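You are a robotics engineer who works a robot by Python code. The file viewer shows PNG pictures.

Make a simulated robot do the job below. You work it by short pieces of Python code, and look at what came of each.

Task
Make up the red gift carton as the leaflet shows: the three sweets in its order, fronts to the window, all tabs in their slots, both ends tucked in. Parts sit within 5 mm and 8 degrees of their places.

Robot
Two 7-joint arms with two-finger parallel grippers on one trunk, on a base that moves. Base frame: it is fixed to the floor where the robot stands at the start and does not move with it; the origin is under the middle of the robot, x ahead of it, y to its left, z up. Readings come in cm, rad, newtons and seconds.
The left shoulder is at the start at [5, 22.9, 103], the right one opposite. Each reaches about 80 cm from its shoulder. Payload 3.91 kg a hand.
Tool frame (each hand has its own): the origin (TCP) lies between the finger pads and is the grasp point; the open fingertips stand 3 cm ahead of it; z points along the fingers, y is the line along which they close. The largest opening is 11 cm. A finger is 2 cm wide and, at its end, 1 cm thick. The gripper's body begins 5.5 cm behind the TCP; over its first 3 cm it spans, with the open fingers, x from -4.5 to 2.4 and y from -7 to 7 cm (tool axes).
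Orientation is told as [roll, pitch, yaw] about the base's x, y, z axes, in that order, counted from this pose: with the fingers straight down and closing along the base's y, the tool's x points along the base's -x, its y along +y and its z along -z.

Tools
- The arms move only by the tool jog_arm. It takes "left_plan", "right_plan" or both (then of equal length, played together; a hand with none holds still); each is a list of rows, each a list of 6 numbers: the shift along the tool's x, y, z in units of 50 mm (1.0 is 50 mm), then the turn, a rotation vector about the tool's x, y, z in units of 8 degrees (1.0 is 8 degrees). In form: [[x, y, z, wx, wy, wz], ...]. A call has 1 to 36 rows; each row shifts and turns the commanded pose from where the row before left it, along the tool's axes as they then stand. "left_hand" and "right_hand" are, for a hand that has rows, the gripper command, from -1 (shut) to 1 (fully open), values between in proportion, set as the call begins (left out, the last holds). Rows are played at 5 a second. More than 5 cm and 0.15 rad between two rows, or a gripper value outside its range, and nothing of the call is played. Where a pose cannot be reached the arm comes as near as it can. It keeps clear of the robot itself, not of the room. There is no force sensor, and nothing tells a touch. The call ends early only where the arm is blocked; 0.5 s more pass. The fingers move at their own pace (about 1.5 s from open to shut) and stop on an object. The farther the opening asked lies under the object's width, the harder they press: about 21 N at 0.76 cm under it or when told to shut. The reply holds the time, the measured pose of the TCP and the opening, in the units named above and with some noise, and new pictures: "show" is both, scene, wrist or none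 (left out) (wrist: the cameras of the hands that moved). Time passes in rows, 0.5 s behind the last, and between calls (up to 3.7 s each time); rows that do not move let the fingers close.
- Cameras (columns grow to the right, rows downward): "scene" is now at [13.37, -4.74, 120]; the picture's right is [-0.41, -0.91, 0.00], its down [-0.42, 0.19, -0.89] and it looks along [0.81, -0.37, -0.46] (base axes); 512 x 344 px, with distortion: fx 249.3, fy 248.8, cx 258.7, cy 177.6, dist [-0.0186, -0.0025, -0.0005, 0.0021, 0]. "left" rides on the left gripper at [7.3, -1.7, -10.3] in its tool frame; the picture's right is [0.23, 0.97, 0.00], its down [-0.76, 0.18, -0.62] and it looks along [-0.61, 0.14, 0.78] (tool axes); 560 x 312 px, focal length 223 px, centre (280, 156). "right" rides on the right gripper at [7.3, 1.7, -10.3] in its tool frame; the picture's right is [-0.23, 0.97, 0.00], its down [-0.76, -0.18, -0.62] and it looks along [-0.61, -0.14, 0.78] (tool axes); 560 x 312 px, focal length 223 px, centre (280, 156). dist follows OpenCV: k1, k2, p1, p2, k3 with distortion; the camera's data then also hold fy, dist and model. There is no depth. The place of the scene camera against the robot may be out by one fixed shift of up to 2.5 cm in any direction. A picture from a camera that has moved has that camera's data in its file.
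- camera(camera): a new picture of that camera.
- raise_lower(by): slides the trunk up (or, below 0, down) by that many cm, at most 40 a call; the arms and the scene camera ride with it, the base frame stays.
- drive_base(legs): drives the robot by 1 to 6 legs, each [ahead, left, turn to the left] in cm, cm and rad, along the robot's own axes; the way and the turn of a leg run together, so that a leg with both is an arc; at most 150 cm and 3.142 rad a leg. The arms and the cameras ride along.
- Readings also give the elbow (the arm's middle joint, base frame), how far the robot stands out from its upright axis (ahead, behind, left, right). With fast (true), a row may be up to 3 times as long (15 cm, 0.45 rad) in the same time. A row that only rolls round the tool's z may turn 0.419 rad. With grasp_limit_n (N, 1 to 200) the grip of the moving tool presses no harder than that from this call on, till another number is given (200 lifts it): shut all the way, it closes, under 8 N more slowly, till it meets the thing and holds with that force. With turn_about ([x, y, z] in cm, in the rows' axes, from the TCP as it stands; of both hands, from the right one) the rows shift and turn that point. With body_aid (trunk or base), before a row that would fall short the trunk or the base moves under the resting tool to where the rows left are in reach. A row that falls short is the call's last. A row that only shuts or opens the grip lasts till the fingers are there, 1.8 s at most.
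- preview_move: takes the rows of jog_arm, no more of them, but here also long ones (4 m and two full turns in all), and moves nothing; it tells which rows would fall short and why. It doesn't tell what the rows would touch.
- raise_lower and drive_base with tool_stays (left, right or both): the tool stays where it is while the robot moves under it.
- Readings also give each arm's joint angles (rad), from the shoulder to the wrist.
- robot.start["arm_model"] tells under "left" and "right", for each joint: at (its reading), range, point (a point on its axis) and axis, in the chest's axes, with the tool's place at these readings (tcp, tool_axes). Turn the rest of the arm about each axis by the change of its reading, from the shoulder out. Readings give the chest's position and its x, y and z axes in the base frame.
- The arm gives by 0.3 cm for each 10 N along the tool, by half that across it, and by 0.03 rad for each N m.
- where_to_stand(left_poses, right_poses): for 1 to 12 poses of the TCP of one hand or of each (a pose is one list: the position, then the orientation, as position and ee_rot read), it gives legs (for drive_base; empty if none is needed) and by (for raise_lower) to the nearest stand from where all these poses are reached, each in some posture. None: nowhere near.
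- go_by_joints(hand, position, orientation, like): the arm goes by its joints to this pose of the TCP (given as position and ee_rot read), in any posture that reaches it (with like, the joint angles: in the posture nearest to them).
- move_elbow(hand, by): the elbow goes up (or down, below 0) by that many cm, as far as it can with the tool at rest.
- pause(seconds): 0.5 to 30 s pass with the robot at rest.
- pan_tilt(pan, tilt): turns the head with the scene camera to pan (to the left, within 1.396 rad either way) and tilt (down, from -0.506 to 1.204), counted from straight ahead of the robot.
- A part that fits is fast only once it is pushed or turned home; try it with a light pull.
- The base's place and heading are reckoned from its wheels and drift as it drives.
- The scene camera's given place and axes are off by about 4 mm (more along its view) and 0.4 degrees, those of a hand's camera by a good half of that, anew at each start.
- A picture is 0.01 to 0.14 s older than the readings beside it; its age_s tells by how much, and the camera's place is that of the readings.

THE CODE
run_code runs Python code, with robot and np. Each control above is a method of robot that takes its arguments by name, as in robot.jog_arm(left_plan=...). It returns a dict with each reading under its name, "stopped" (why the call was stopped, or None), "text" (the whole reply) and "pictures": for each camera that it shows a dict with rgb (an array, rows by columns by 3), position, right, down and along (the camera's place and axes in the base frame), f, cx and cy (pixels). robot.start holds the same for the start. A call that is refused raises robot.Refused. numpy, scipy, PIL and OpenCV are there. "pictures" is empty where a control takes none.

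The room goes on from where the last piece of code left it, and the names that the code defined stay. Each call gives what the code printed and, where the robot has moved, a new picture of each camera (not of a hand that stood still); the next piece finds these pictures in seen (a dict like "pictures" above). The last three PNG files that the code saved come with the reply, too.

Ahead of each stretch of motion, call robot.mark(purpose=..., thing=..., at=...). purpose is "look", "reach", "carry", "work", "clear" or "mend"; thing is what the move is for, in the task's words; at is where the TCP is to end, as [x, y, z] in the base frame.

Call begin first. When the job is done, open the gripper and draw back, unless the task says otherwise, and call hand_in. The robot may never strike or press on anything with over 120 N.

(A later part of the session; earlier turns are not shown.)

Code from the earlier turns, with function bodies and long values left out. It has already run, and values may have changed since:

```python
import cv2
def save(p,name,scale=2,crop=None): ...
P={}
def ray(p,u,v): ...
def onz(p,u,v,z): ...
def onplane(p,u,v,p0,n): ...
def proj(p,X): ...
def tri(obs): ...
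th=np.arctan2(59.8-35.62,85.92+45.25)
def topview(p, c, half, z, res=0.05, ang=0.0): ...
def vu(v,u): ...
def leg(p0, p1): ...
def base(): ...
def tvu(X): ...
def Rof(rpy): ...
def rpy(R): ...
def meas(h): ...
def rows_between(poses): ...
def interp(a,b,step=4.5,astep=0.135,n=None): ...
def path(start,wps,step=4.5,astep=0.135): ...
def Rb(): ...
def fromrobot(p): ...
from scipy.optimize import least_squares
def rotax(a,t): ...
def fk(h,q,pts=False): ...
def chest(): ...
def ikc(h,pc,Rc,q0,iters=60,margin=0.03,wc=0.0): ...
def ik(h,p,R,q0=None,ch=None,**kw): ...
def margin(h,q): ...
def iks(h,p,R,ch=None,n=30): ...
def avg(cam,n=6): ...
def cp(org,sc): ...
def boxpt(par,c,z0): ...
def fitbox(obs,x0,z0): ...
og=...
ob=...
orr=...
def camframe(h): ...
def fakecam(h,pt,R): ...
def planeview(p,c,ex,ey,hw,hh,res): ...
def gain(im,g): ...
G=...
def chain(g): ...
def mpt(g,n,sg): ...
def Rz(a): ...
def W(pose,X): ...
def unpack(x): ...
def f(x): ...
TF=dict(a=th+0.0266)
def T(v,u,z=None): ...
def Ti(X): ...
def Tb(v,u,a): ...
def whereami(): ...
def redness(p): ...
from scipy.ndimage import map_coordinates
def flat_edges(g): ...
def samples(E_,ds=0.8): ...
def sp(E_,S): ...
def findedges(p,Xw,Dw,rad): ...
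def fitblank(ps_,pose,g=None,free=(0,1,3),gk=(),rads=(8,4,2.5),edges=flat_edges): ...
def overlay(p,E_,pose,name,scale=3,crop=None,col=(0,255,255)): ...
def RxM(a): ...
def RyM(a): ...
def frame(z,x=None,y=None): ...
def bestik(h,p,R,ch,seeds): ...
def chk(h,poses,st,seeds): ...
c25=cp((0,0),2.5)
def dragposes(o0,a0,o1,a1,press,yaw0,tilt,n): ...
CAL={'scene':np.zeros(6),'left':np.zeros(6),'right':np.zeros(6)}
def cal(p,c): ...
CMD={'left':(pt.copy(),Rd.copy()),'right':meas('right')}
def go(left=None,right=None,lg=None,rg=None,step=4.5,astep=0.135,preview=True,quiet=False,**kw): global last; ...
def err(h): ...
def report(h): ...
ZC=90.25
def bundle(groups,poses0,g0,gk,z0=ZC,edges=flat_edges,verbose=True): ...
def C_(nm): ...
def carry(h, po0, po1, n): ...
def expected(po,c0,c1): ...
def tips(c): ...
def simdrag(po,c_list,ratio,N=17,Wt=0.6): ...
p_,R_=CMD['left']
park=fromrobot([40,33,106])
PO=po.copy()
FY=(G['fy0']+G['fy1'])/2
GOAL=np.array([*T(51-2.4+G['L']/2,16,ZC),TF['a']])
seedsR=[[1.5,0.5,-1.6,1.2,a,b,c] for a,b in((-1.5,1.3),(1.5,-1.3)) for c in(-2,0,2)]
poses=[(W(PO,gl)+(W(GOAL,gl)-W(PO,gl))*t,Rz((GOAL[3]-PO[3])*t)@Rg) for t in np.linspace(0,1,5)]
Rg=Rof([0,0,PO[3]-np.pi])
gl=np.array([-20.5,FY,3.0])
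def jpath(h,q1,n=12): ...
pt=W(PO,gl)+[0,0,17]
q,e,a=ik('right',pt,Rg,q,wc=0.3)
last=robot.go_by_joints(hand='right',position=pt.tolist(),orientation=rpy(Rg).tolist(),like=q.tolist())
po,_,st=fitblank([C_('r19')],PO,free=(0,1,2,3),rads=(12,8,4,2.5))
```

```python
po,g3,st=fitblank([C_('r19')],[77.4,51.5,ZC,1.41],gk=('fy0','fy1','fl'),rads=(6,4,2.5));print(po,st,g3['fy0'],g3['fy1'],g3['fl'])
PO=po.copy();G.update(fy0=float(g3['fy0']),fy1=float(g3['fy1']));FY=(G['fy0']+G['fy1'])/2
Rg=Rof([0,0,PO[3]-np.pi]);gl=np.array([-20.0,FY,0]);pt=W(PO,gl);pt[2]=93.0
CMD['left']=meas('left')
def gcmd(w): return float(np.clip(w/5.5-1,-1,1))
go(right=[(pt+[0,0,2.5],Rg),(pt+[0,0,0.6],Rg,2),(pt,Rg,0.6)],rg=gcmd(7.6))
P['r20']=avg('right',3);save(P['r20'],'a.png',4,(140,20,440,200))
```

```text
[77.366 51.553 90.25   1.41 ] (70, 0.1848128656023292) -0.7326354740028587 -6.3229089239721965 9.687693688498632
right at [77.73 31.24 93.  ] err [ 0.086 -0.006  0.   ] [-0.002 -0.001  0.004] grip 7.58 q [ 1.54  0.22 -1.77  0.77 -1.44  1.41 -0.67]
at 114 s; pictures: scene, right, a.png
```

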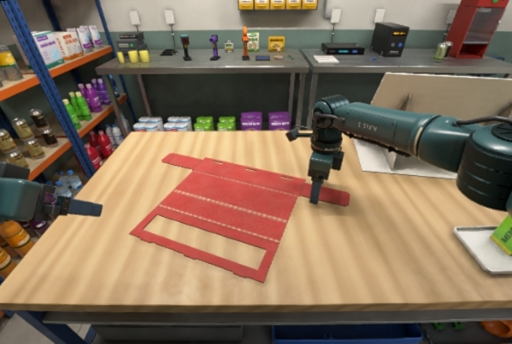

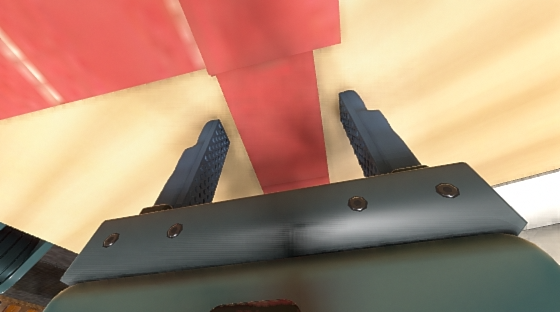

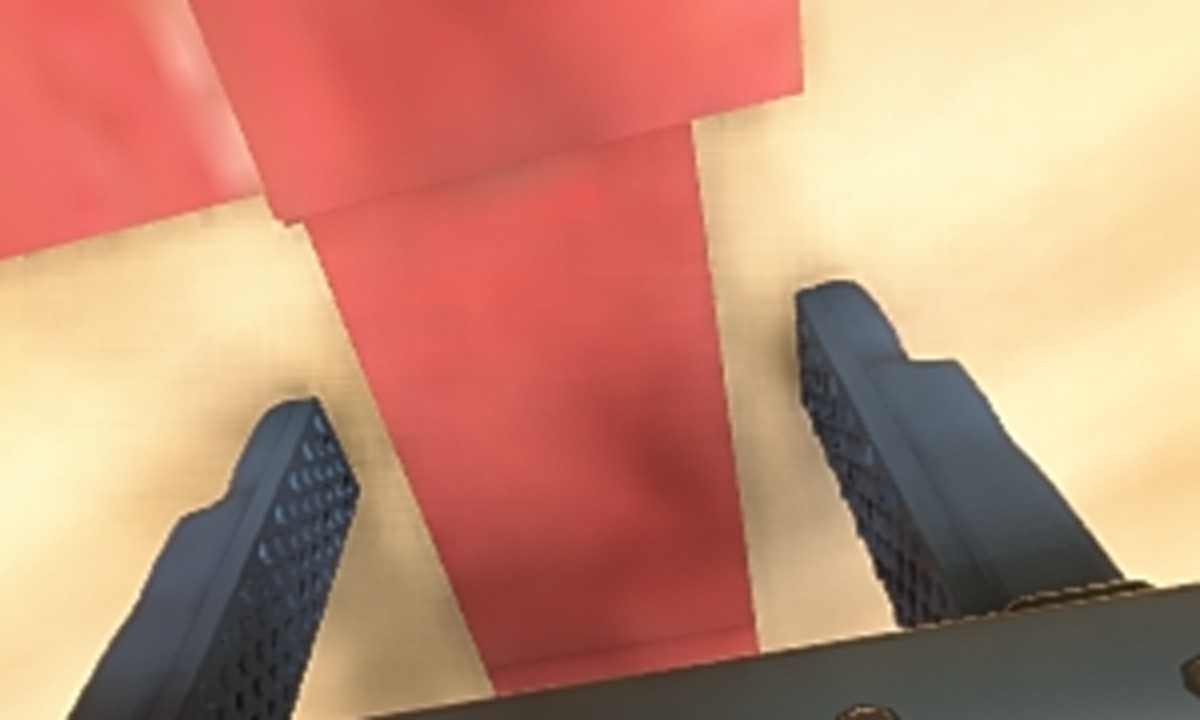

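```python
go(right=[(CMD['right'][0]-[0,0,0.2],Rg)],preview=False)
p=C_('r20');c4=cp((140,20),4)
pts={'bf':(803,91),'rf':(692,121),'rb':(303,222),'bb':(286,227),'h0':(259,195),'tb':(490,669),'tf':(755,622),'hedge':(0,261),'bfedge':(799,0),'bbedge':(188,0)}
for n,uv in pts.items():print(n,Rz(PO[3]).T@(onz(p,*c4(*uv),ZC)-PO[:3]))
```

```text
right at [77.69 31.19 92.9 ] err [ 0.046 -0.056  0.1  ] [-0.002 -0.001  0.004] grip 7.59 q [ 1.54  0.22 -1.77  0.76 -1.44  1.41 -0.67]
bf [-15.929  -7.859   0.   ]
rf [-15.965  -6.377   0.   ]
rb [-16.047  -0.72    0.   ]
bb [-16.059  -0.452   0.   ]
h0 [-15.553  -0.265   0.   ]
tb [-25.605  -0.812   0.   ]
tf [-25.498  -6.349   0.   ]
hedge [-15.573   3.888   0.   ]
bfedge [-14.869  -7.872   0.   ]
bbedge [-13.152  -0.424   0.   ]
at 114 s; pictures: scene
```

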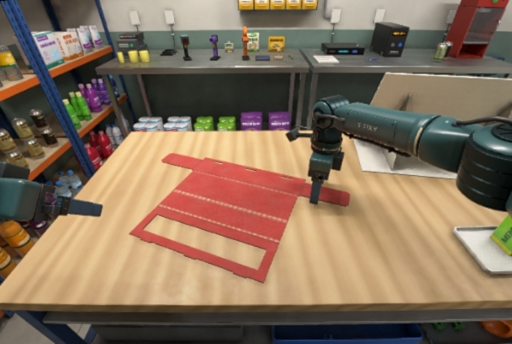

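```python
robot.mark(purpose='reach',thing='red gift carton',at=CMD['right'][0].tolist())
go(right=[(CMD['right'][0]+[0,0,0.06],Rg)]+[(CMD['right'][0]+[0,0,0.06],Rg)]*2,rg=gcmd(4.6),preview=False)
P['r21']=avg('right',2);save(P['r21'],'a.png',4,(140,20,440,200))
```

```text
right at [77.56 31.22 92.96] err [-0.084 -0.026  0.1  ] [-0.    -0.001  0.004] grip 5.49 q [ 1.54  0.22 -1.77  0.77 -1.44  1.41 -0.67]
at 115 s; pictures: scene, right, a.png
```

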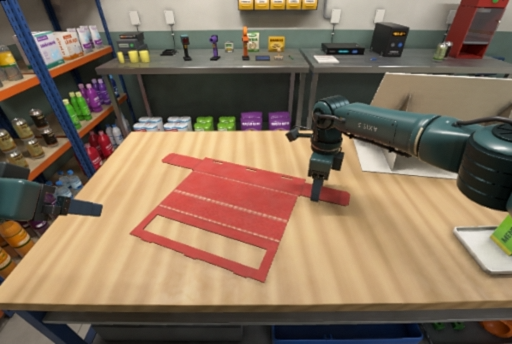

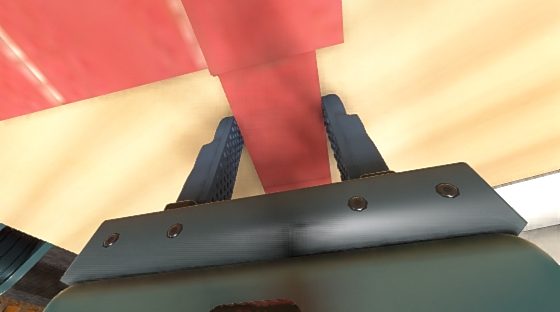

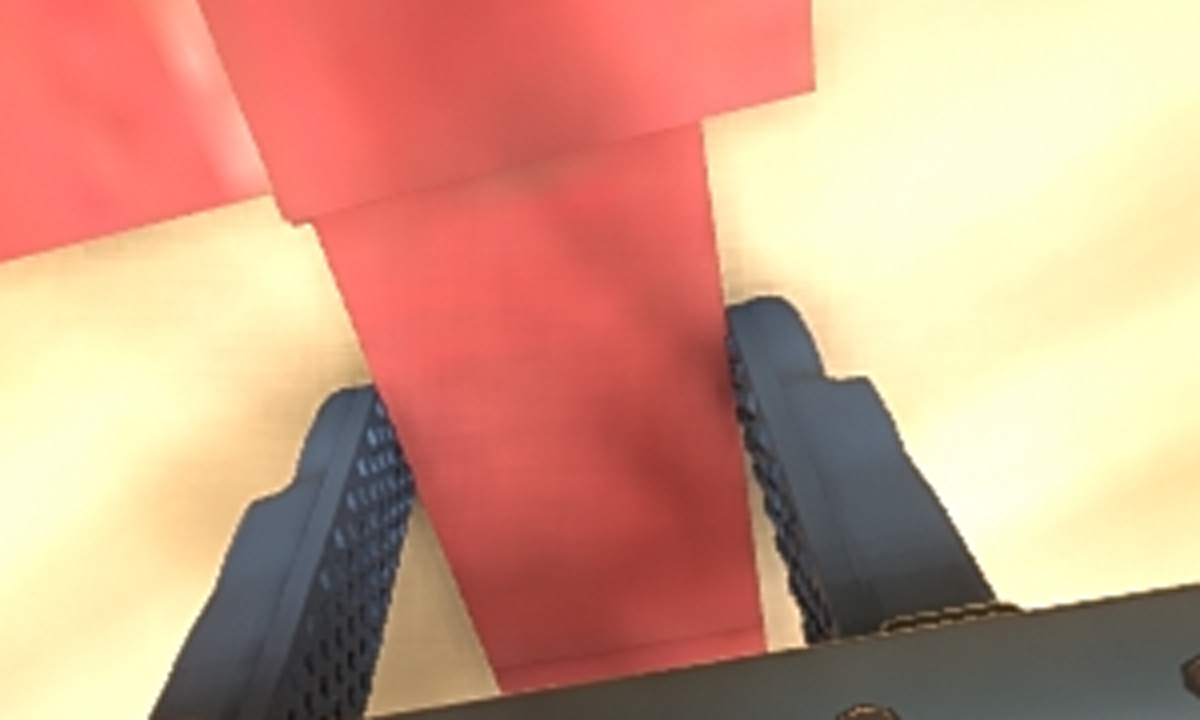

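```python
CMD['right']=(CMD['right'][0],Rg)
MID=np.array([*T(70,16,ZC),TF['a']])
c0=CMD['right'];wps=[(p_+[0,0,0.4],R_) for p_,R_ in carry('right',PO,MID,16)]
robot.mark(purpose='carry',thing='red gift carton',at=wps[-1][0].tolist())
go(right=[(c0[0]+[0,0,0.4],Rg)]+wps,step=2.5)
PE=expected(PO,c0,CMD['right']);P['s22']=avg('scene',3);P['r22']=avg('right',2)
po,_,st=fitblank([C_('s22')],PE,rads=(12,8,4,2.5));print(PE,po,st,Ti(po[:3]),po[3]-TF['a']);overlay(C_('s22'),flat_edges(G),po,'a.png',2.5)
```

```text
right at [49.15 20.91 93.4 ] err [-0.155  0.061  0.14 ] [-0.003  0.003  0.001] grip 5.49 q [ 1.74  0.93 -1.96  2.32 -1.67  1.32  1.37]
[68.034 28.702 90.25   0.222] [68.236 27.54  90.25   0.238] (220, 0.43357345669243685) [69.941 14.823 90.25 ] 0.01579064137679681
at 119 s; pictures: scene, right, a.png
```

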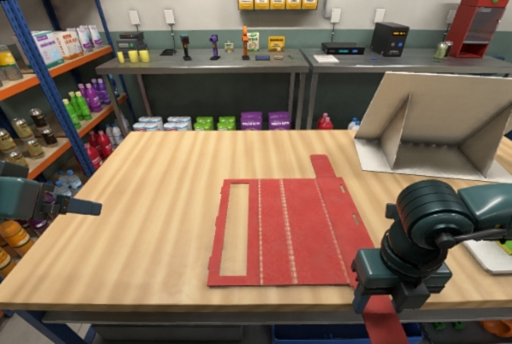

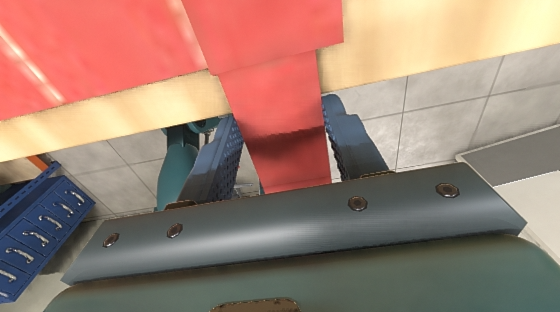

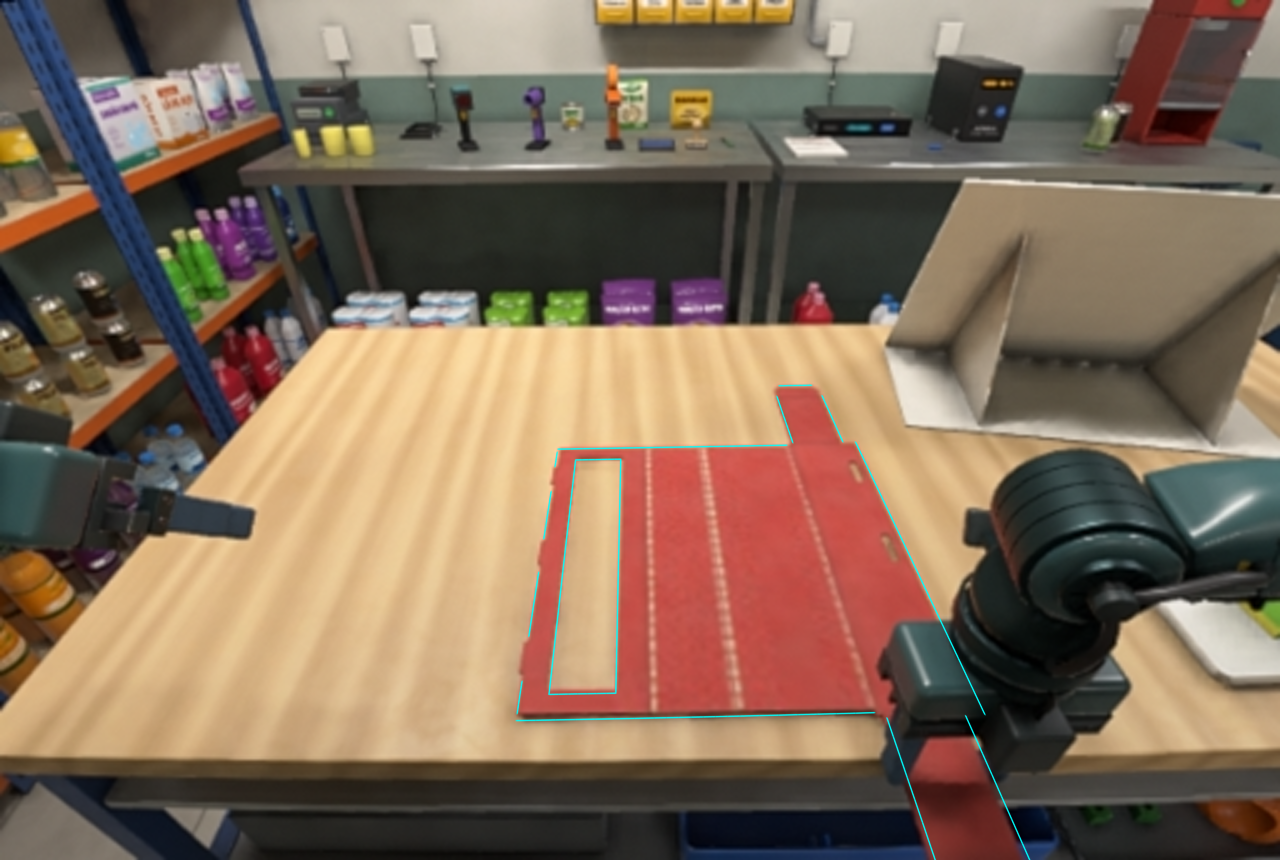

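```python
save(P['r12'],'a.png',7,(60,50,260,160))
for n,o,x0 in(('green',og,[64,-12,0.2,11,5,8]),('blue',ob,[66,-22,3.8,11,5,8]),('red',orr,[68,-33,1.7,7,5,8])):
    x,e=fitbox(o,x0,90.3);print(n,x,e,tvu(x[:3])[:2],x[2]-th)
SW={'green':(64,-22.5,0.09),'blue':(63.5,-35.2,3.56),'red':(64,-46,1.49)}
seed=[[1.5,0.5,-1.6,1.2,-1.5,1.3,0.]]
for st in[(14,0,0.35,118),(15,-3,0.35,118),(14,0,0.35,123),(16,-4,0.45,121)]:
    print(st)
    for n,X_ in(('green',9.8),('red',0),('blue',-9.8)):
        v_,u_,a_=SW[n]
        # place: front normal = -u (-90 deg), tool yaw pi
        yawp=np.pi+(a_+np.pi/2)
        out=chk('right',[(np.array([v_,u_,96.5]),Rof([0,0,yawp])),(np.array([64.3+X_,12.5,96.5]),Rof([0,0,np.pi]))],st,seed)
        print('  ',n,[(o_[0],o_[1][3],o_[1][6]) for o_ in out])
```

```text
green [ 67.663 -10.415   0.272  11.09    5.152   7.86 ] 0.846709995918502 [ 64.653 -22.509] 0.09016359855147796
blue [ 69.863 -23.439   3.743  11.065   4.755   7.842] 0.3806245793891492 [ 64.457 -35.715] 3.5605050403914644
red [ 72.16  -34.433   1.668   7.75    4.974   7.847] 0.44191239613684274 [ 64.722 -46.944] 1.485277023342889
(14, 0, 0.35, 118)
   green [(0.48, 1.95, -0.74), (0.51, 0.82, 1.01)]
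   red [(0.12, 1.58, -2.87), (0.53, 1.37, 1.41)]
   blue [(0.54, 1.84, 1.7), (0.6, 1.72, 1.74)]
(15, -3, 0.35, 118)
   green [(0.48, 1.99, -0.63), (0.45, 0.72, 1.02)]
   red [(0.23, 1.7, -2.76), (0.53, 1.3, 1.43)]
   blue [(0.53, 1.93, 1.81), (0.61, 1.64, 1.76)]
(14, 0, 0.35, 123)
   green [(0.59, 1.92, -0.73), (0.54, 0.78, 1.0)]
   red [(0.12, 1.55, -2.87), (0.57, 1.34, 1.4)]
   blue [(0.69, 1.81, 1.71), (0.62, 1.7, 1.74)]
(16, -4, 0.45, 121)
   green [(0.42, 2.09, -0.58), (0.56, 0.94, 1.16)]
   red [(0.24, 1.79, -2.76), (0.55, 1.42, 1.53)]
   blue [(0.49, 2.02, 1.84), (0.61, 1.72, 1.86)]
at 119 s; pictures: a.png
```

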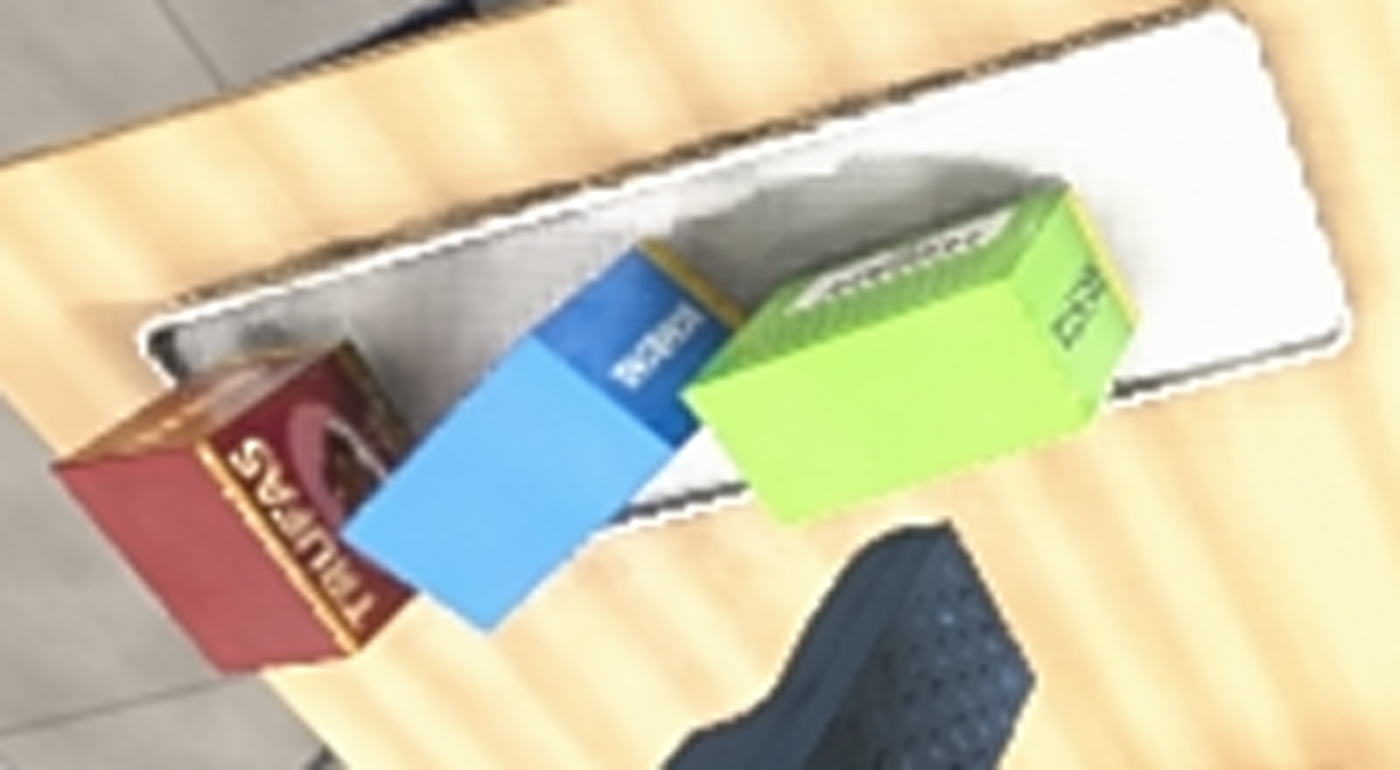

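```python
robot.mark(purpose='carry',thing='red gift carton',at=T(44.3,12.5,93.3).tolist())
last=robot.drive_base(legs=[leg(base(),Tb(15,-4,0.47))],tool_stays='right');print(last['text'],whereami())
if not last['stopped']:
    last=robot.raise_lower(by=3.5,tool_stays='right');print(last['text'])
    last=robot.pan_tilt(pan=-0.35,tilt=0.75)
P['s23']=avg('scene',3);P['r23']=avg('right',3);P['l23']=avg('left',2);save(P['s23'],'a.png',2.5)
```

```text
clock: 126.9
left_position: [28.9, 48.29, 106.18]
left_ee_rot: [0.0, -0.7, 0.59]
left_grip_width: 10.99
left_joint angles: [1.925, 1.634, -1.805, 2.4, -1.955, 1.129, -2.386]
left_elbow: [-11.11, 41.89, 117.68]
right_position: [49.23, 21.09, 93.35]
right_ee_rot: [0.001, -0.002, -2.918]
right_grip_width: 5.49
right_joint angles: [1.635, 0.284, -1.824, 1.82, -1.564, 1.328, 1.993]
right_elbow: [65.23, -3.36, 119.59]
trunk travel left (down, up): [-40.1, 10.2]
robot x, y, heading: [19.11, -3.18, 0.688]
stands out: [46.8, 29.5, 60.2, 35.5]
chest position: [19.16, -2.9, 118.08]
chest axes: [[0.7712, 0.6366, 0.0003], [-0.6366, 0.7712, 0.0006], [0.0002, -0.0006, 1.0]]
head pan, tilt: [0.002, 0.651] [15.249 -4.304  0.466]
clock: 128.1
left_position: [28.82, 48.36, 109.55]
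left_ee_rot: [-0.001, -0.7, 0.592]
left_grip_width: 10.99
left_joint angles: [1.916, 1.632, -1.785, 2.398, -1.946, 1.136, -2.388]
left_elbow: [-11.23, 41.87, 120.87]
right_position: [49.28, 21.08, 93.17]
right_ee_rot: [0.002, -0.002, -2.918]
right_grip_width: 5.49
right_joint angles: [1.58, 0.269, -1.869, 1.794, -1.627, 1.279, 1.997]
right_elbow: [65.26, -3.09, 120.86]
trunk travel left (down, up): [-43.6, 6.7]
robot x, y, heading: [19.11, -3.17, 0.688]
stands out: [46.8, 29.5, 60.3, 35.1]
chest position: [19.01, -2.96, 121.2]
chest axes: [[0.7712, 0.6365, 0.0], [-0.6365, 0.7712, 0.0], [0.0, 0.0, 1.0]]
head pan, tilt: [0.002, 0.651]
at 129 s; pictures: scene, left, a.png
```

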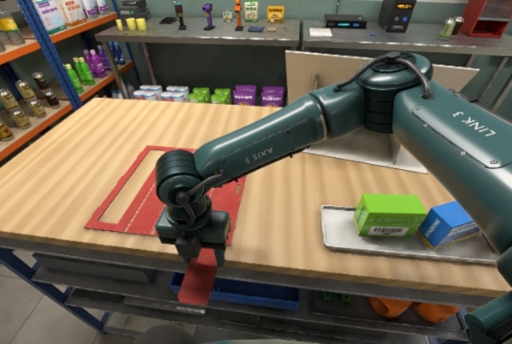

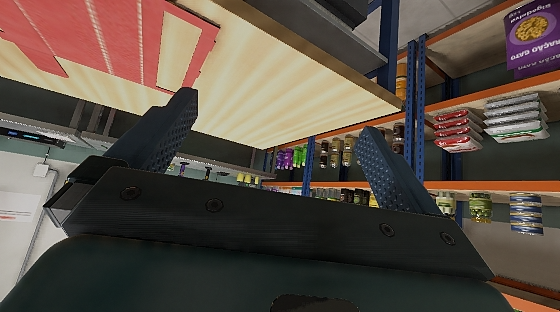

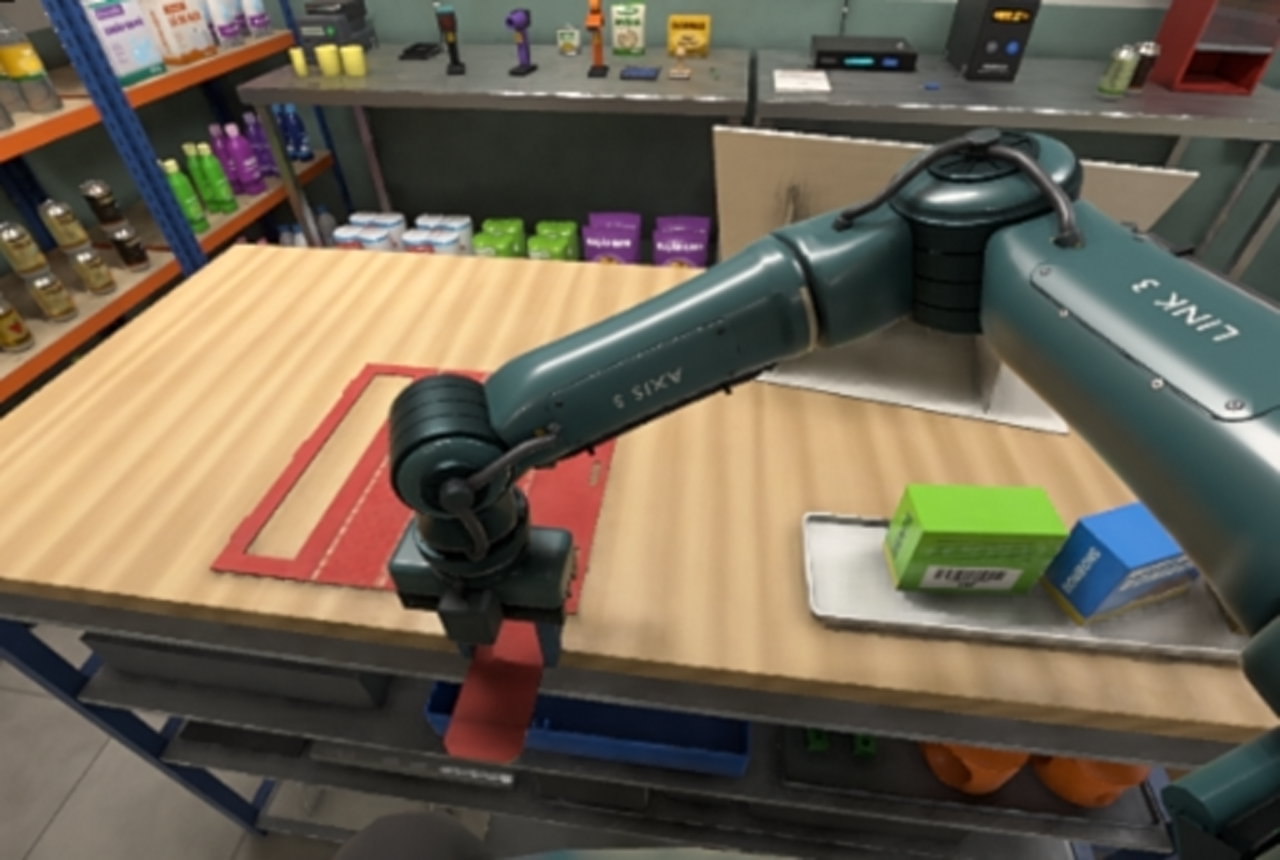

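```python
CMD['right']=meas('right');CMD['left']=meas('left')
save(P['r23'],'a.png',2.5);save(P['l23'],'b.png',4,(0,0,300,150))
PE=expected(PO,c0,CMD['right']);print(PE)
for nm in('r23','l23','s23'):
    print(nm,fitblank([C_(nm)],PE,rads=(14,8,4,2.5))[::2])
def linefit(p,a,b,rad=6,n=30,ch=None):
    a=np.array(a,float);b=np.array(b,float);t=(b-a)/np.linalg.norm(b-a);nn=np.array([-t[1],t[0]]);im=p['rgb'].astype(np.float32);im=im[...,:2].mean(2) if ch is None else im[...,ch]
    ts=np.arange(-rad,rad+.01,.25);out=[]
    for s_ in np.linspace(0,1,n):
        c=a+(b-a)*s_;pts=c+ts[:,None]*nn;v=map_coordinates(im,[pts[:,1],pts[:,0]],order=1,mode='nearest');g_=np.abs(v[4:]-v[:-4]);j=np.argmax(g_[3:-3])+3;w=g_[j-3:j+4]
        out.append(c+nn*(w*ts[2:-2][j-3:j+4]).sum()/w.sum())
    out=np.array(out);s_=(out-a)@t;o_=(out-a)@nn
    x=least_squares(lambda x:x[0]+x[1]*s_/100-o_,[np.median(o_),0],loss='cauchy',f_scale=0.4).x
    return a+nn*x[0],b+nn*(x[0]+x[1]*np.linalg.norm(b-a)/100)
```

```text
[68.02  28.945 90.25   0.224]
r23 (array([67.876, 29.078, 90.25 ,  0.223]), (30, 0.2355375028642513))
l23 (array([68.245, 28.843, 90.25 ,  0.22 ]), (146, 0.26602740727426555))
s23 (array([68.005, 27.62 , 90.25 ,  0.228]), (162, 0.2092968193903737))
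at 129 s; pictures: a.png, b.png
```

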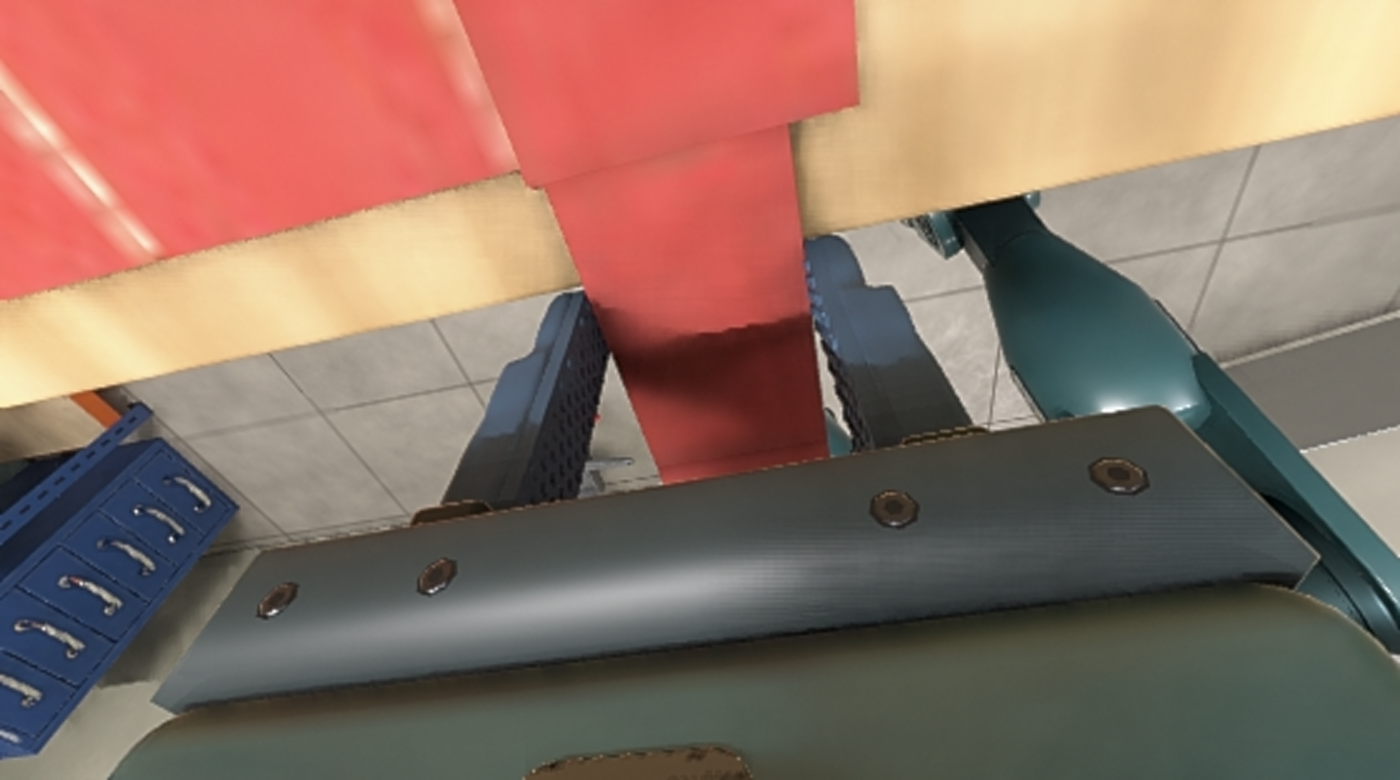

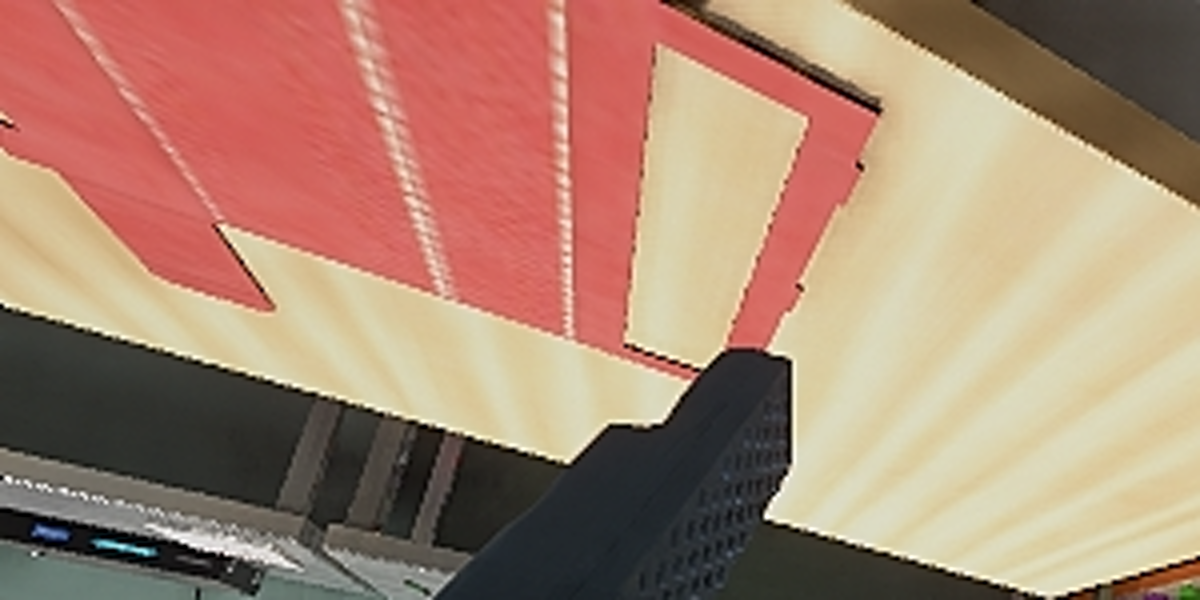

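```python
ZT=90.0
p=C_('r23');a_,b_=linefit(p,c25(0,407),c25(1399,114));ea,eb=onz(p,*a_,ZT),onz(p,*b_,ZT);print(Ti(ea),Ti(eb))
TF['a']=np.arctan2(*(ea-eb)[1::-1])-np.pi/2;uu=Ti(ea)[1];TF['o']=ea[:2]-Rz(TF['a'])[:2,:2]@[51,uu]
print([Ti(onz(p,*c25(*uv),ZC+0.25)) for uv in((0,299),(521,172),(858,104))],TF,whereami())
PE=np.array([68.0,29.0,ZC,0.222]);print(Ti(W(PE,mpt(G,'h0',-1))),Ti(W(PE,mpt(G,'h2',-1))))
GOAL=np.array([*T(51-2.4+G['L']/2,Ti(PE[:3])[1],ZC),TF['a']]);print(GOAL-PE)
```

```text
[51.127 35.417 90.   ] [50.878 -3.554 90.   ]
[array([54.266, 31.127, 90.5  ]), array([54.272, 16.28 , 90.5  ]), array([54.002,  8.685, 90.5  ])] {'a': np.float64(0.2160156570730407), 'o': array([ 3.189, -2.367])} [15.379 -4.197  0.472]
[54.328 16.652 90.25 ] [54.235 32.243 90.25 ]
[-5.595 -1.228  0.    -0.006]
at 129 s; pictures: none, as the robot has not moved
```

```python
wps=carry('right',PE,GOAL,3);wps[-1]=(np.array([*wps[-1][0][:2],92.96]),wps[-1][1])
robot.mark(purpose='carry',thing='red gift carton',at=wps[-1][0].tolist())
go(right=wps,step=1.5)
P['s24']=avg('scene',3);P['r24']=avg('right',3);P['l24']=avg('left',3)
for nm in('r24','l24','s24'):
    po,_,st=fitblank([C_(nm)],GOAL,rads=(14,8,4,2.5));print(nm,po,st,Ti(W(po,mpt(G,'h1',-1))))
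save(P['l24'],'b.png',4,(0,0,300,150))
```

```text
right at [43.57 20.04 92.99] err [-0.088  0.086  0.03 ] [-0.     0.     0.006] grip 5.49 q [ 1.57  0.18 -1.87  1.89 -1.67  1.29  2.19]
r24 [62.367 27.856 90.25   0.224] (26, 0.16920349428900705) [48.507 26.27  90.25 ]
l24 [62.53  27.739 90.25   0.219] (143, 0.29953010898898785) [48.69  26.202 90.25 ]
s24 [62.611 26.429 90.25   0.231] (137, 0.21965097452992952) [48.368 24.704 90.25 ]
at 131 s; pictures: scene, right, b.png
```

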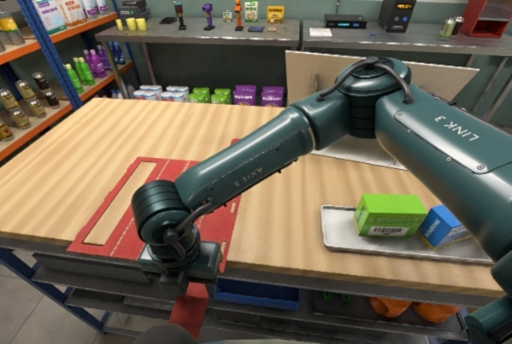

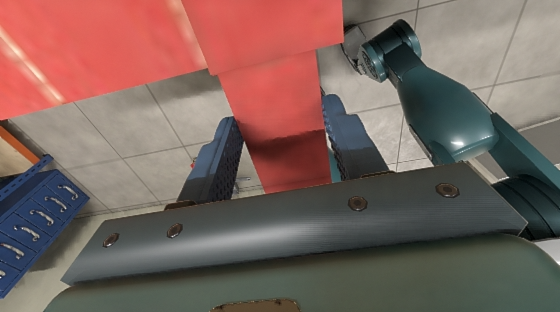

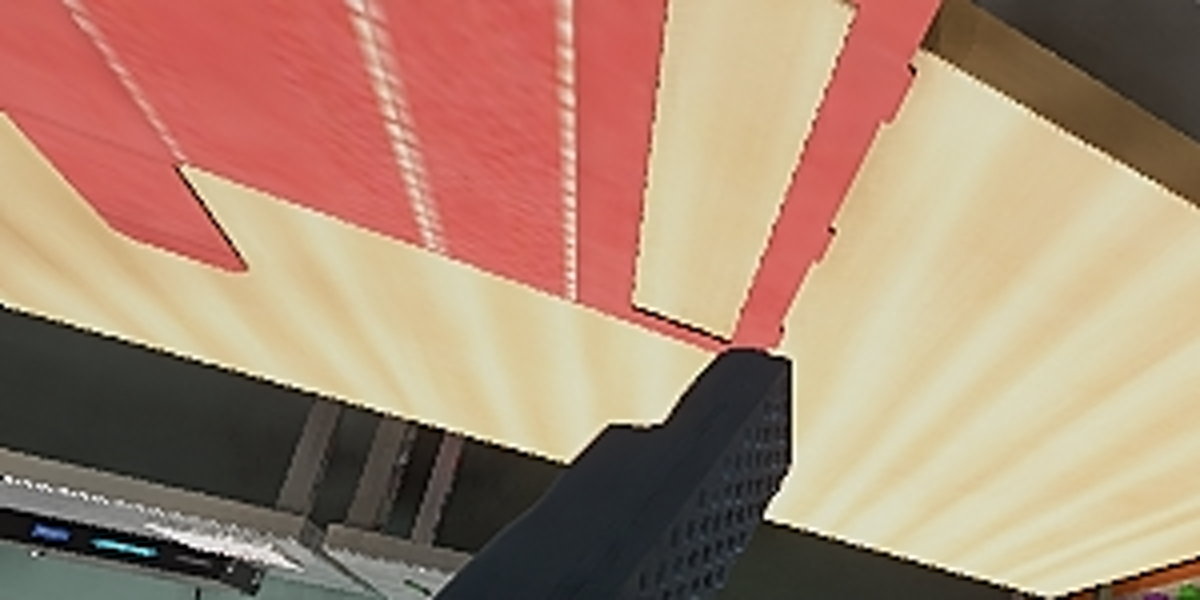

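```python
PO=np.array([62.45,27.8,ZC,0.220])
refs=[('s12',[85.5,75.0,ZC,1.459]),('s18',[77.37,51.5,ZC,1.410]),('s19',[77.37,51.5,ZC,1.410]),('s24',PO)]
S=samples(flat_edges(G));X,Dd=sp(flat_edges(G),S);ob_=[]
for nm,po in refs:
    a_,_,st=fitblank([C_(nm)],po,free=(0,1,2,3),rads=(12,8,4,2.5));ob_.append((nm,np.array(po),*findedges(C_(nm),W(a_,X),Dd@Rz(a_[3]).T,2.5)))
def f(c): return np.r_[np.concatenate([((proj(cal(P[nm],c),W(po,X[ok]))-uv[ok])*nn[ok]).sum(1) for nm,po,uv,nn,ok in ob_]),c/np.r_[[1.0]*3,[0.005]*3]]
s_=least_squares(f,np.zeros(6),loss='soft_l1',x_scale='jac');print(s_.x,np.median(np.abs(s_.fun)));CAL['scene']=s_.x
for nm,po in refs:print(nm,fitblank([C_(nm)],po,rads=(8,4,2.5))[0]-po)
CAL['left']*=0;CAL['right']*=0
def boxedges(par,z0,cam=None):
    E_=[]
    c=lambda *k_:boxpt(par,k_,z0)
    n=np.array([np.cos(par[2]),np.sin(par[2]),0]);r_=np.array([-n[1],n[0],0]);Zu=np.array([0,0,1.])
    for a in(1,-1):
        for t in(0,1):
            E_.append((c(-1,a,t),c(1,a,t),n*a,Zu*(2*t-1)));E_.append((c(a,-1,t),c(a,1,t),r_*a,Zu*(2*t-1)))
        for b in(1,-1):E_.append((c(a,b,0),c(a,b,1),r_*a,n*b))
    if cam is None:return [e[:2] for e in E_]
    return [i for i,e in enumerate(E_) if max((cam-e[0])@e[2],(cam-e[0])@e[3])>0.3]
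def findgrad(p,Xw,Dw,rad,mask=None,thr=14):
    uv=proj(p,Xw);tn=proj(p,Xw+Dw*1e-3)-uv;tn/=np.linalg.norm(tn,axis=1)[:,None];nn=np.c_[-tn[:,1],tn[:,0]]
    ts=np.arange(-rad-1.5,rad+1.51,0.25);pts=uv[:,None]+nn[:,None]*ts[None,:,None];im=p['rgb'].astype(np.float32);h_,w_=im.shape[:2]
    pr=np.stack([np.mean([map_coordinates(im[...,c],[pts[...,1]+tn[:,1:2]*o_,pts[...,0]+tn[:,0:1]*o_],order=1,mode='nearest') for o_ in(-1,0,1)],0) for c in range(3)],-1)
    gr=np.linalg.norm(pr[:,4:]-pr[:,:-4],axis=2);tt=ts[2:-2];out=np.full(len(uv),np.nan)
    for i in range(len(uv)):
        if not(3<uv[i,0]<w_-4 and 3<uv[i,1]<h_-4):continue
        if mask is not None and mask[int(uv[i,1]),int(uv[i,0])]:continue
        j=4+np.argmax(gr[i,4:-4]*np.exp(-0.5*(tt[4:-4]/rad)**2))
        if gr[i,j]<thr:continue
        w=gr[i,j-3:j+4]**2;out[i]=(w*tt[j-3:j+4]).sum()/w.sum()
    return uv+nn*out[:,None],nn,~np.isnan(out)
def gmask(h,w):
    m=np.zeros((312,560),np.uint8);pf=fakecam(h,np.zeros(3),np.eye(3))
    def box(x,y,z):
        uv=proj(pf,[[a,b,c] for a in x for b in y for c in z]);cv2.fillConvexPoly(m,cv2.convexHull(np.round(uv).astype(np.int32)),1)
    for sg in(1,-1):
        box((-1,1),(sg*w/2,sg*(w/2+1.0)),(0.5,2.9));box((-1.2,1.2),(sg*w/2,sg*(w/2+1.7)),(-5.5,0.9))
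    box((-3,2.3),(-7,7),(-7.5,-5.4));m[240:]=1
    return cv2.dilate(m,np.ones((7,7),np.uint8))>0
def fitbox2(views,par,z0,free=(0,1,2),rads=(8,4,2.5),pri=None):
    x0=np.r_[par,z0].astype(float);free=list(free);cur=x0.copy()
    for rad in rads:
        ob_=[]
        for p,m in views:
            vis=boxedges(cur[:6],cur[6],p['position']);S=[(i,t) for i in vis for t in np.linspace(0.1,0.9,12)]
            X,Dd=sp(boxedges(cur[:6],cur[6]),S);ob_.append((p,S,*findgrad(p,X,Dd,rad,m)))
        def f(x):
            c=cur.copy();c[free]=x;E_=boxedges(c[:6],c[6])
            return np.r_[np.concatenate([((proj(p,sp(E_,S)[0][ok])-uv[ok])*nn[ok]).sum(1) for p,S,uv,nn,ok in ob_]),(x-x0[free])*0.05]
        s_=least_squares(f,cur[free],loss='cauchy',f_scale=max(0.4,rad/6));cur[free]=s_.x
    return cur,(len(s_.fun),float(np.median(np.abs(s_.fun))))
BX={}
for n,(w,d) in dict(green=(11.0,5.0),blue=(11.0,4.9),red=(7.8,4.95)).items():
    v_,u_,a_=SW[n];BX[n]=np.array([*T(v_,u_),a_+TF['a'],w,d,7.85])
for n in('green','blue'):
    x,st=fitbox2([(C_('s24'),None)],BX[n],90.3,rads=(10,6,3,2));BX[n]=x[:6];print(n,x,st,Ti(x[:2]))
overlay(C_('s24'),sum([boxedges(BX[n],90.3) for n in BX],[]),None,'a.png',6,(310,170,512,280))
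```

```text
[-0.847  0.724 -0.935 -0.002  0.001  0.002] 0.22129035636375624
s12 [-0.044  0.017  0.    -0.001]
s18 [ 0.025 -0.017  0.    -0.002]
s19 [ 0.014  0.004  0.    -0.003]
s24 [-0.054 -0.087  0.    -0.   ]
green [ 69.156 -11.552   0.284  11.      5.      7.85   90.3  ] (107, 0.2187643129453222) [ 62.465 -23.111]
blue [ 71.797 -24.151   3.834  11.      4.9     7.85   90.3  ] (56, 0.25555804495057655) [ 62.344 -35.983]
at 131 s; pictures: a.png
```

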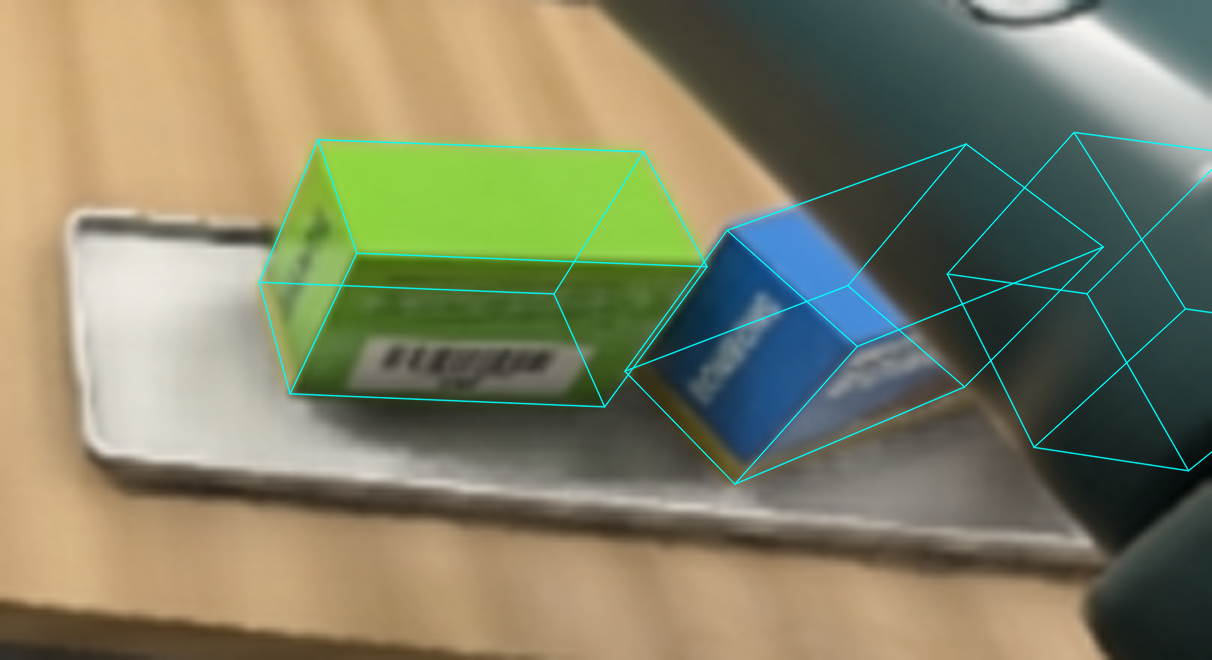

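```python
BX['blue'][:3]=[71.9,-23.8,3.77]
Rp=Rof([0,0,BX['blue'][2]+1.5*np.pi]);pt=np.array([*BX['blue'][:2],107.])
p_,R_=CMD['right']
robot.mark(purpose='clear',thing='red gift carton',at=(p_+[0,0,3]).tolist())
go(right=[(p_,R_)],rg=gcmd(8.0),preview=False)
robot.mark(purpose='reach',thing='blue sweet',at=[*pt[:2],96.5])
mid=interp((p_,R_),(pt,Rp),n=5)[0]
go(right=[(p_+[0,0,3],R_),(np.array([*mid[0][:2],105.5]),mid[1]),(pt,Rp)])
P['r25']=avg('right',3);P['s25']=avg('scene',3)
x,st=fitbox2([(C_('r25'),gmask('right',8))],BX['blue'],90.3,rads=(14,8,4,2));print(x,st)
overlay(C_('r25'),boxedges(x[:6],x[6]),None,'a.png',2.5)
print(fitblank([C_('s25')],PO,rads=(8,4,2.5))[::2])
```

```text
right at [43.58 20.06 93.02] err [-0.078  0.106  0.06 ] [ 0.    -0.001 -0.001] grip 7.97 q [ 1.57  0.18 -1.87  1.89 -1.67  1.29  2.19]
right at [ 71.75 -24.07 107.03] err [-0.15 -0.27  0.03] [ 0.001  0.007 -0.002] grip 7.97 q [ 1.92  1.87 -1.68  2.04 -1.56  1.82  1.82]
[ 71.376 -23.997   3.768  11.      4.9     7.85   90.3  ] (78, 0.3729352445763561)
(array([62.443, 27.651, 90.25 ,  0.215]), (200, 0.19246498327357103))
at 135 s; pictures: scene, right, a.png
```

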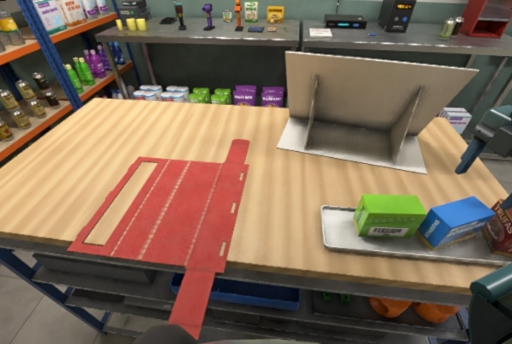

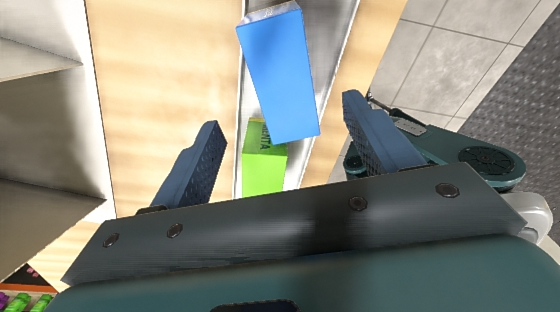

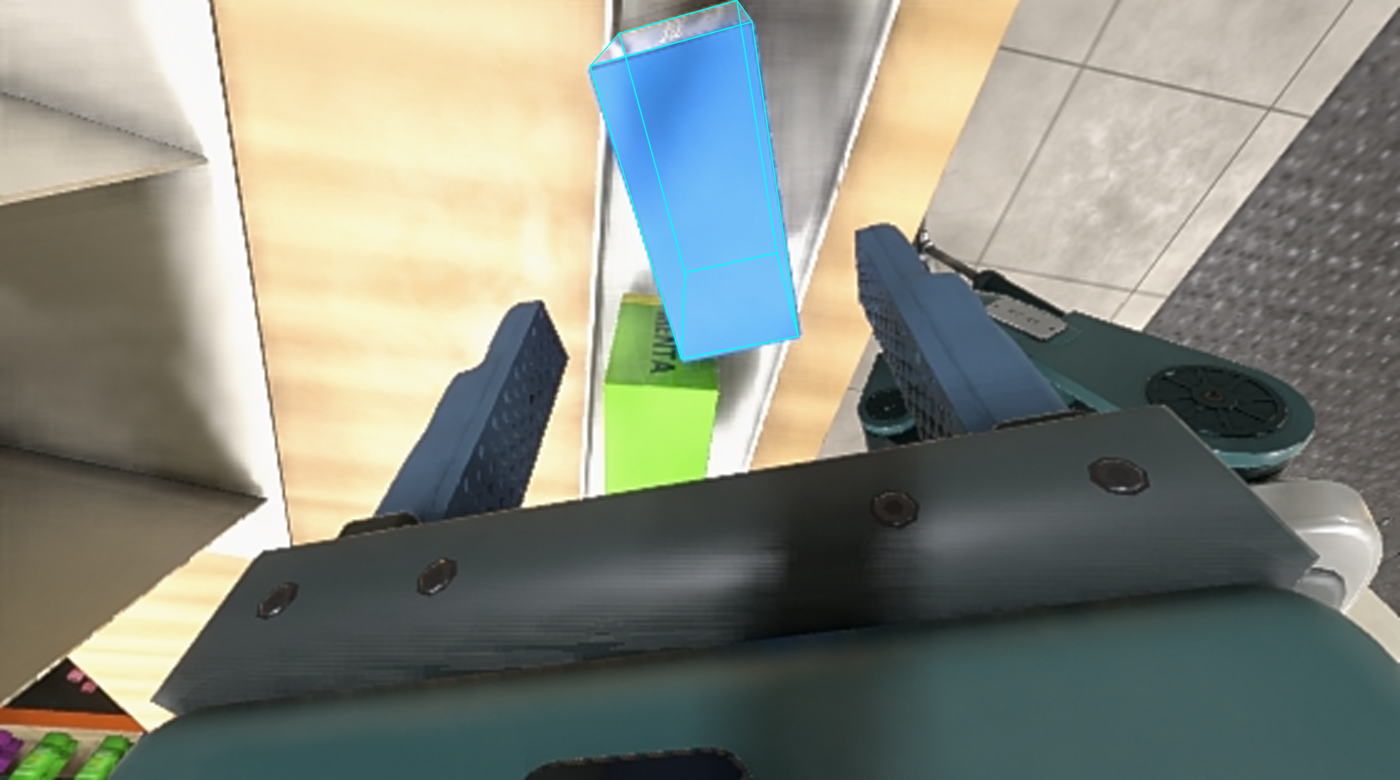

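```python
x,st=fitbox2([(C_('r25'),gmask('right',8)),(C_('s25'),None)],x[:6],90.3,free=(0,1,2,3,4,5,6),rads=(4,2));print(x,st)
xg,st=fitbox2([(C_('r25'),gmask('right',8)),(C_('s25'),None)],BX['green'],90.3,free=(0,1,2,3,4,5,6),rads=(6,4,2));print(xg,st)
xr,st=fitbox2([(C_('s25'),None)],[*T(62.6,-47),1.49+TF['a'],7.8,4.95,7.85],90.3,rads=(8,4,2));print(xr,st)
overlay(C_('s25'),sum([boxedges(b[:6],b[6]) for b in(x,xg,xr)],[]),None,'a.png',6,(310,170,512,280))
print(robot.camera(camera='right')['text'][:400])
```

```text
[ 71.359 -24.069   3.788  10.988   4.933   7.903  90.552] (173, 0.24584138109287845)
[ 68.816 -11.378   0.3    10.991   4.936   6.905  91.572] (159, 0.1283482155349443)
[ 73.811 -34.974   1.711   7.8     4.95    7.85   90.3  ] (41, 0.24993694201668643)
taken
at 135 s; pictures: a.png
```

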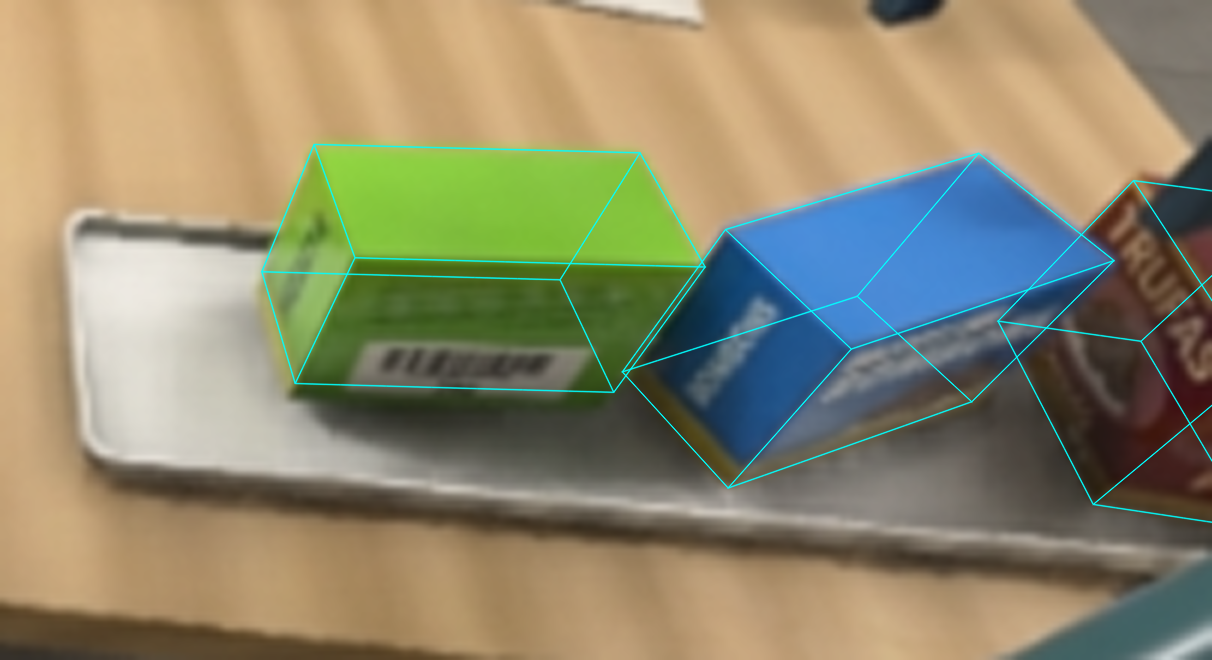

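```python
BX['blue']=x[:6].copy();BX['green']=np.r_[xg[:3],11,4.93,7.9];BX['red']=np.r_[xr[:3],7.8,4.93,7.9];ZS=90.52
Rp=Rof([0,0,BX['blue'][2]+1.5*np.pi]);pt=np.array([*BX['blue'][:2],97.2])
e0=err('right')[0];print(e0)
robot.mark(purpose='reach',thing='blue sweet',at=pt.tolist())
go(right=[(pt+[0,0,5],Rp),(pt,Rp,2.5)])
go(right=[(pt,Rp)],rg=-1,grasp_limit_n=12,preview=False)
P['r26']=avg('right',3)
x,st=fitbox2([(C_('r26'),gmask('right',4.9))],BX['blue'],ZS,rads=(10,6,3,2));print(x,st)
overlay(C_('r26'),boxedges(x[:6],x[6]),None,'a.png',2.5)
```

```text
[-0.15 -0.27  0.03]
right at [ 71.31 -24.24  97.21] err [-0.049 -0.171  0.01 ] [-0.002  0.006 -0.004] grip 7.97 q [ 1.84  1.91 -1.95  2.06 -1.7   1.5   1.79]
right at [ 71.28 -24.23  97.24] err [-0.079 -0.161  0.04 ] [ 0.    -0.002  0.   ] grip 5.0 q [ 1.84  1.92 -1.95  2.06 -1.71  1.5   1.78]
[ 71.211 -24.342   3.801  10.988   4.933   7.903  90.52 ] (56, 0.2471222403168384)
at 138 s; pictures: scene, right, a.png
```

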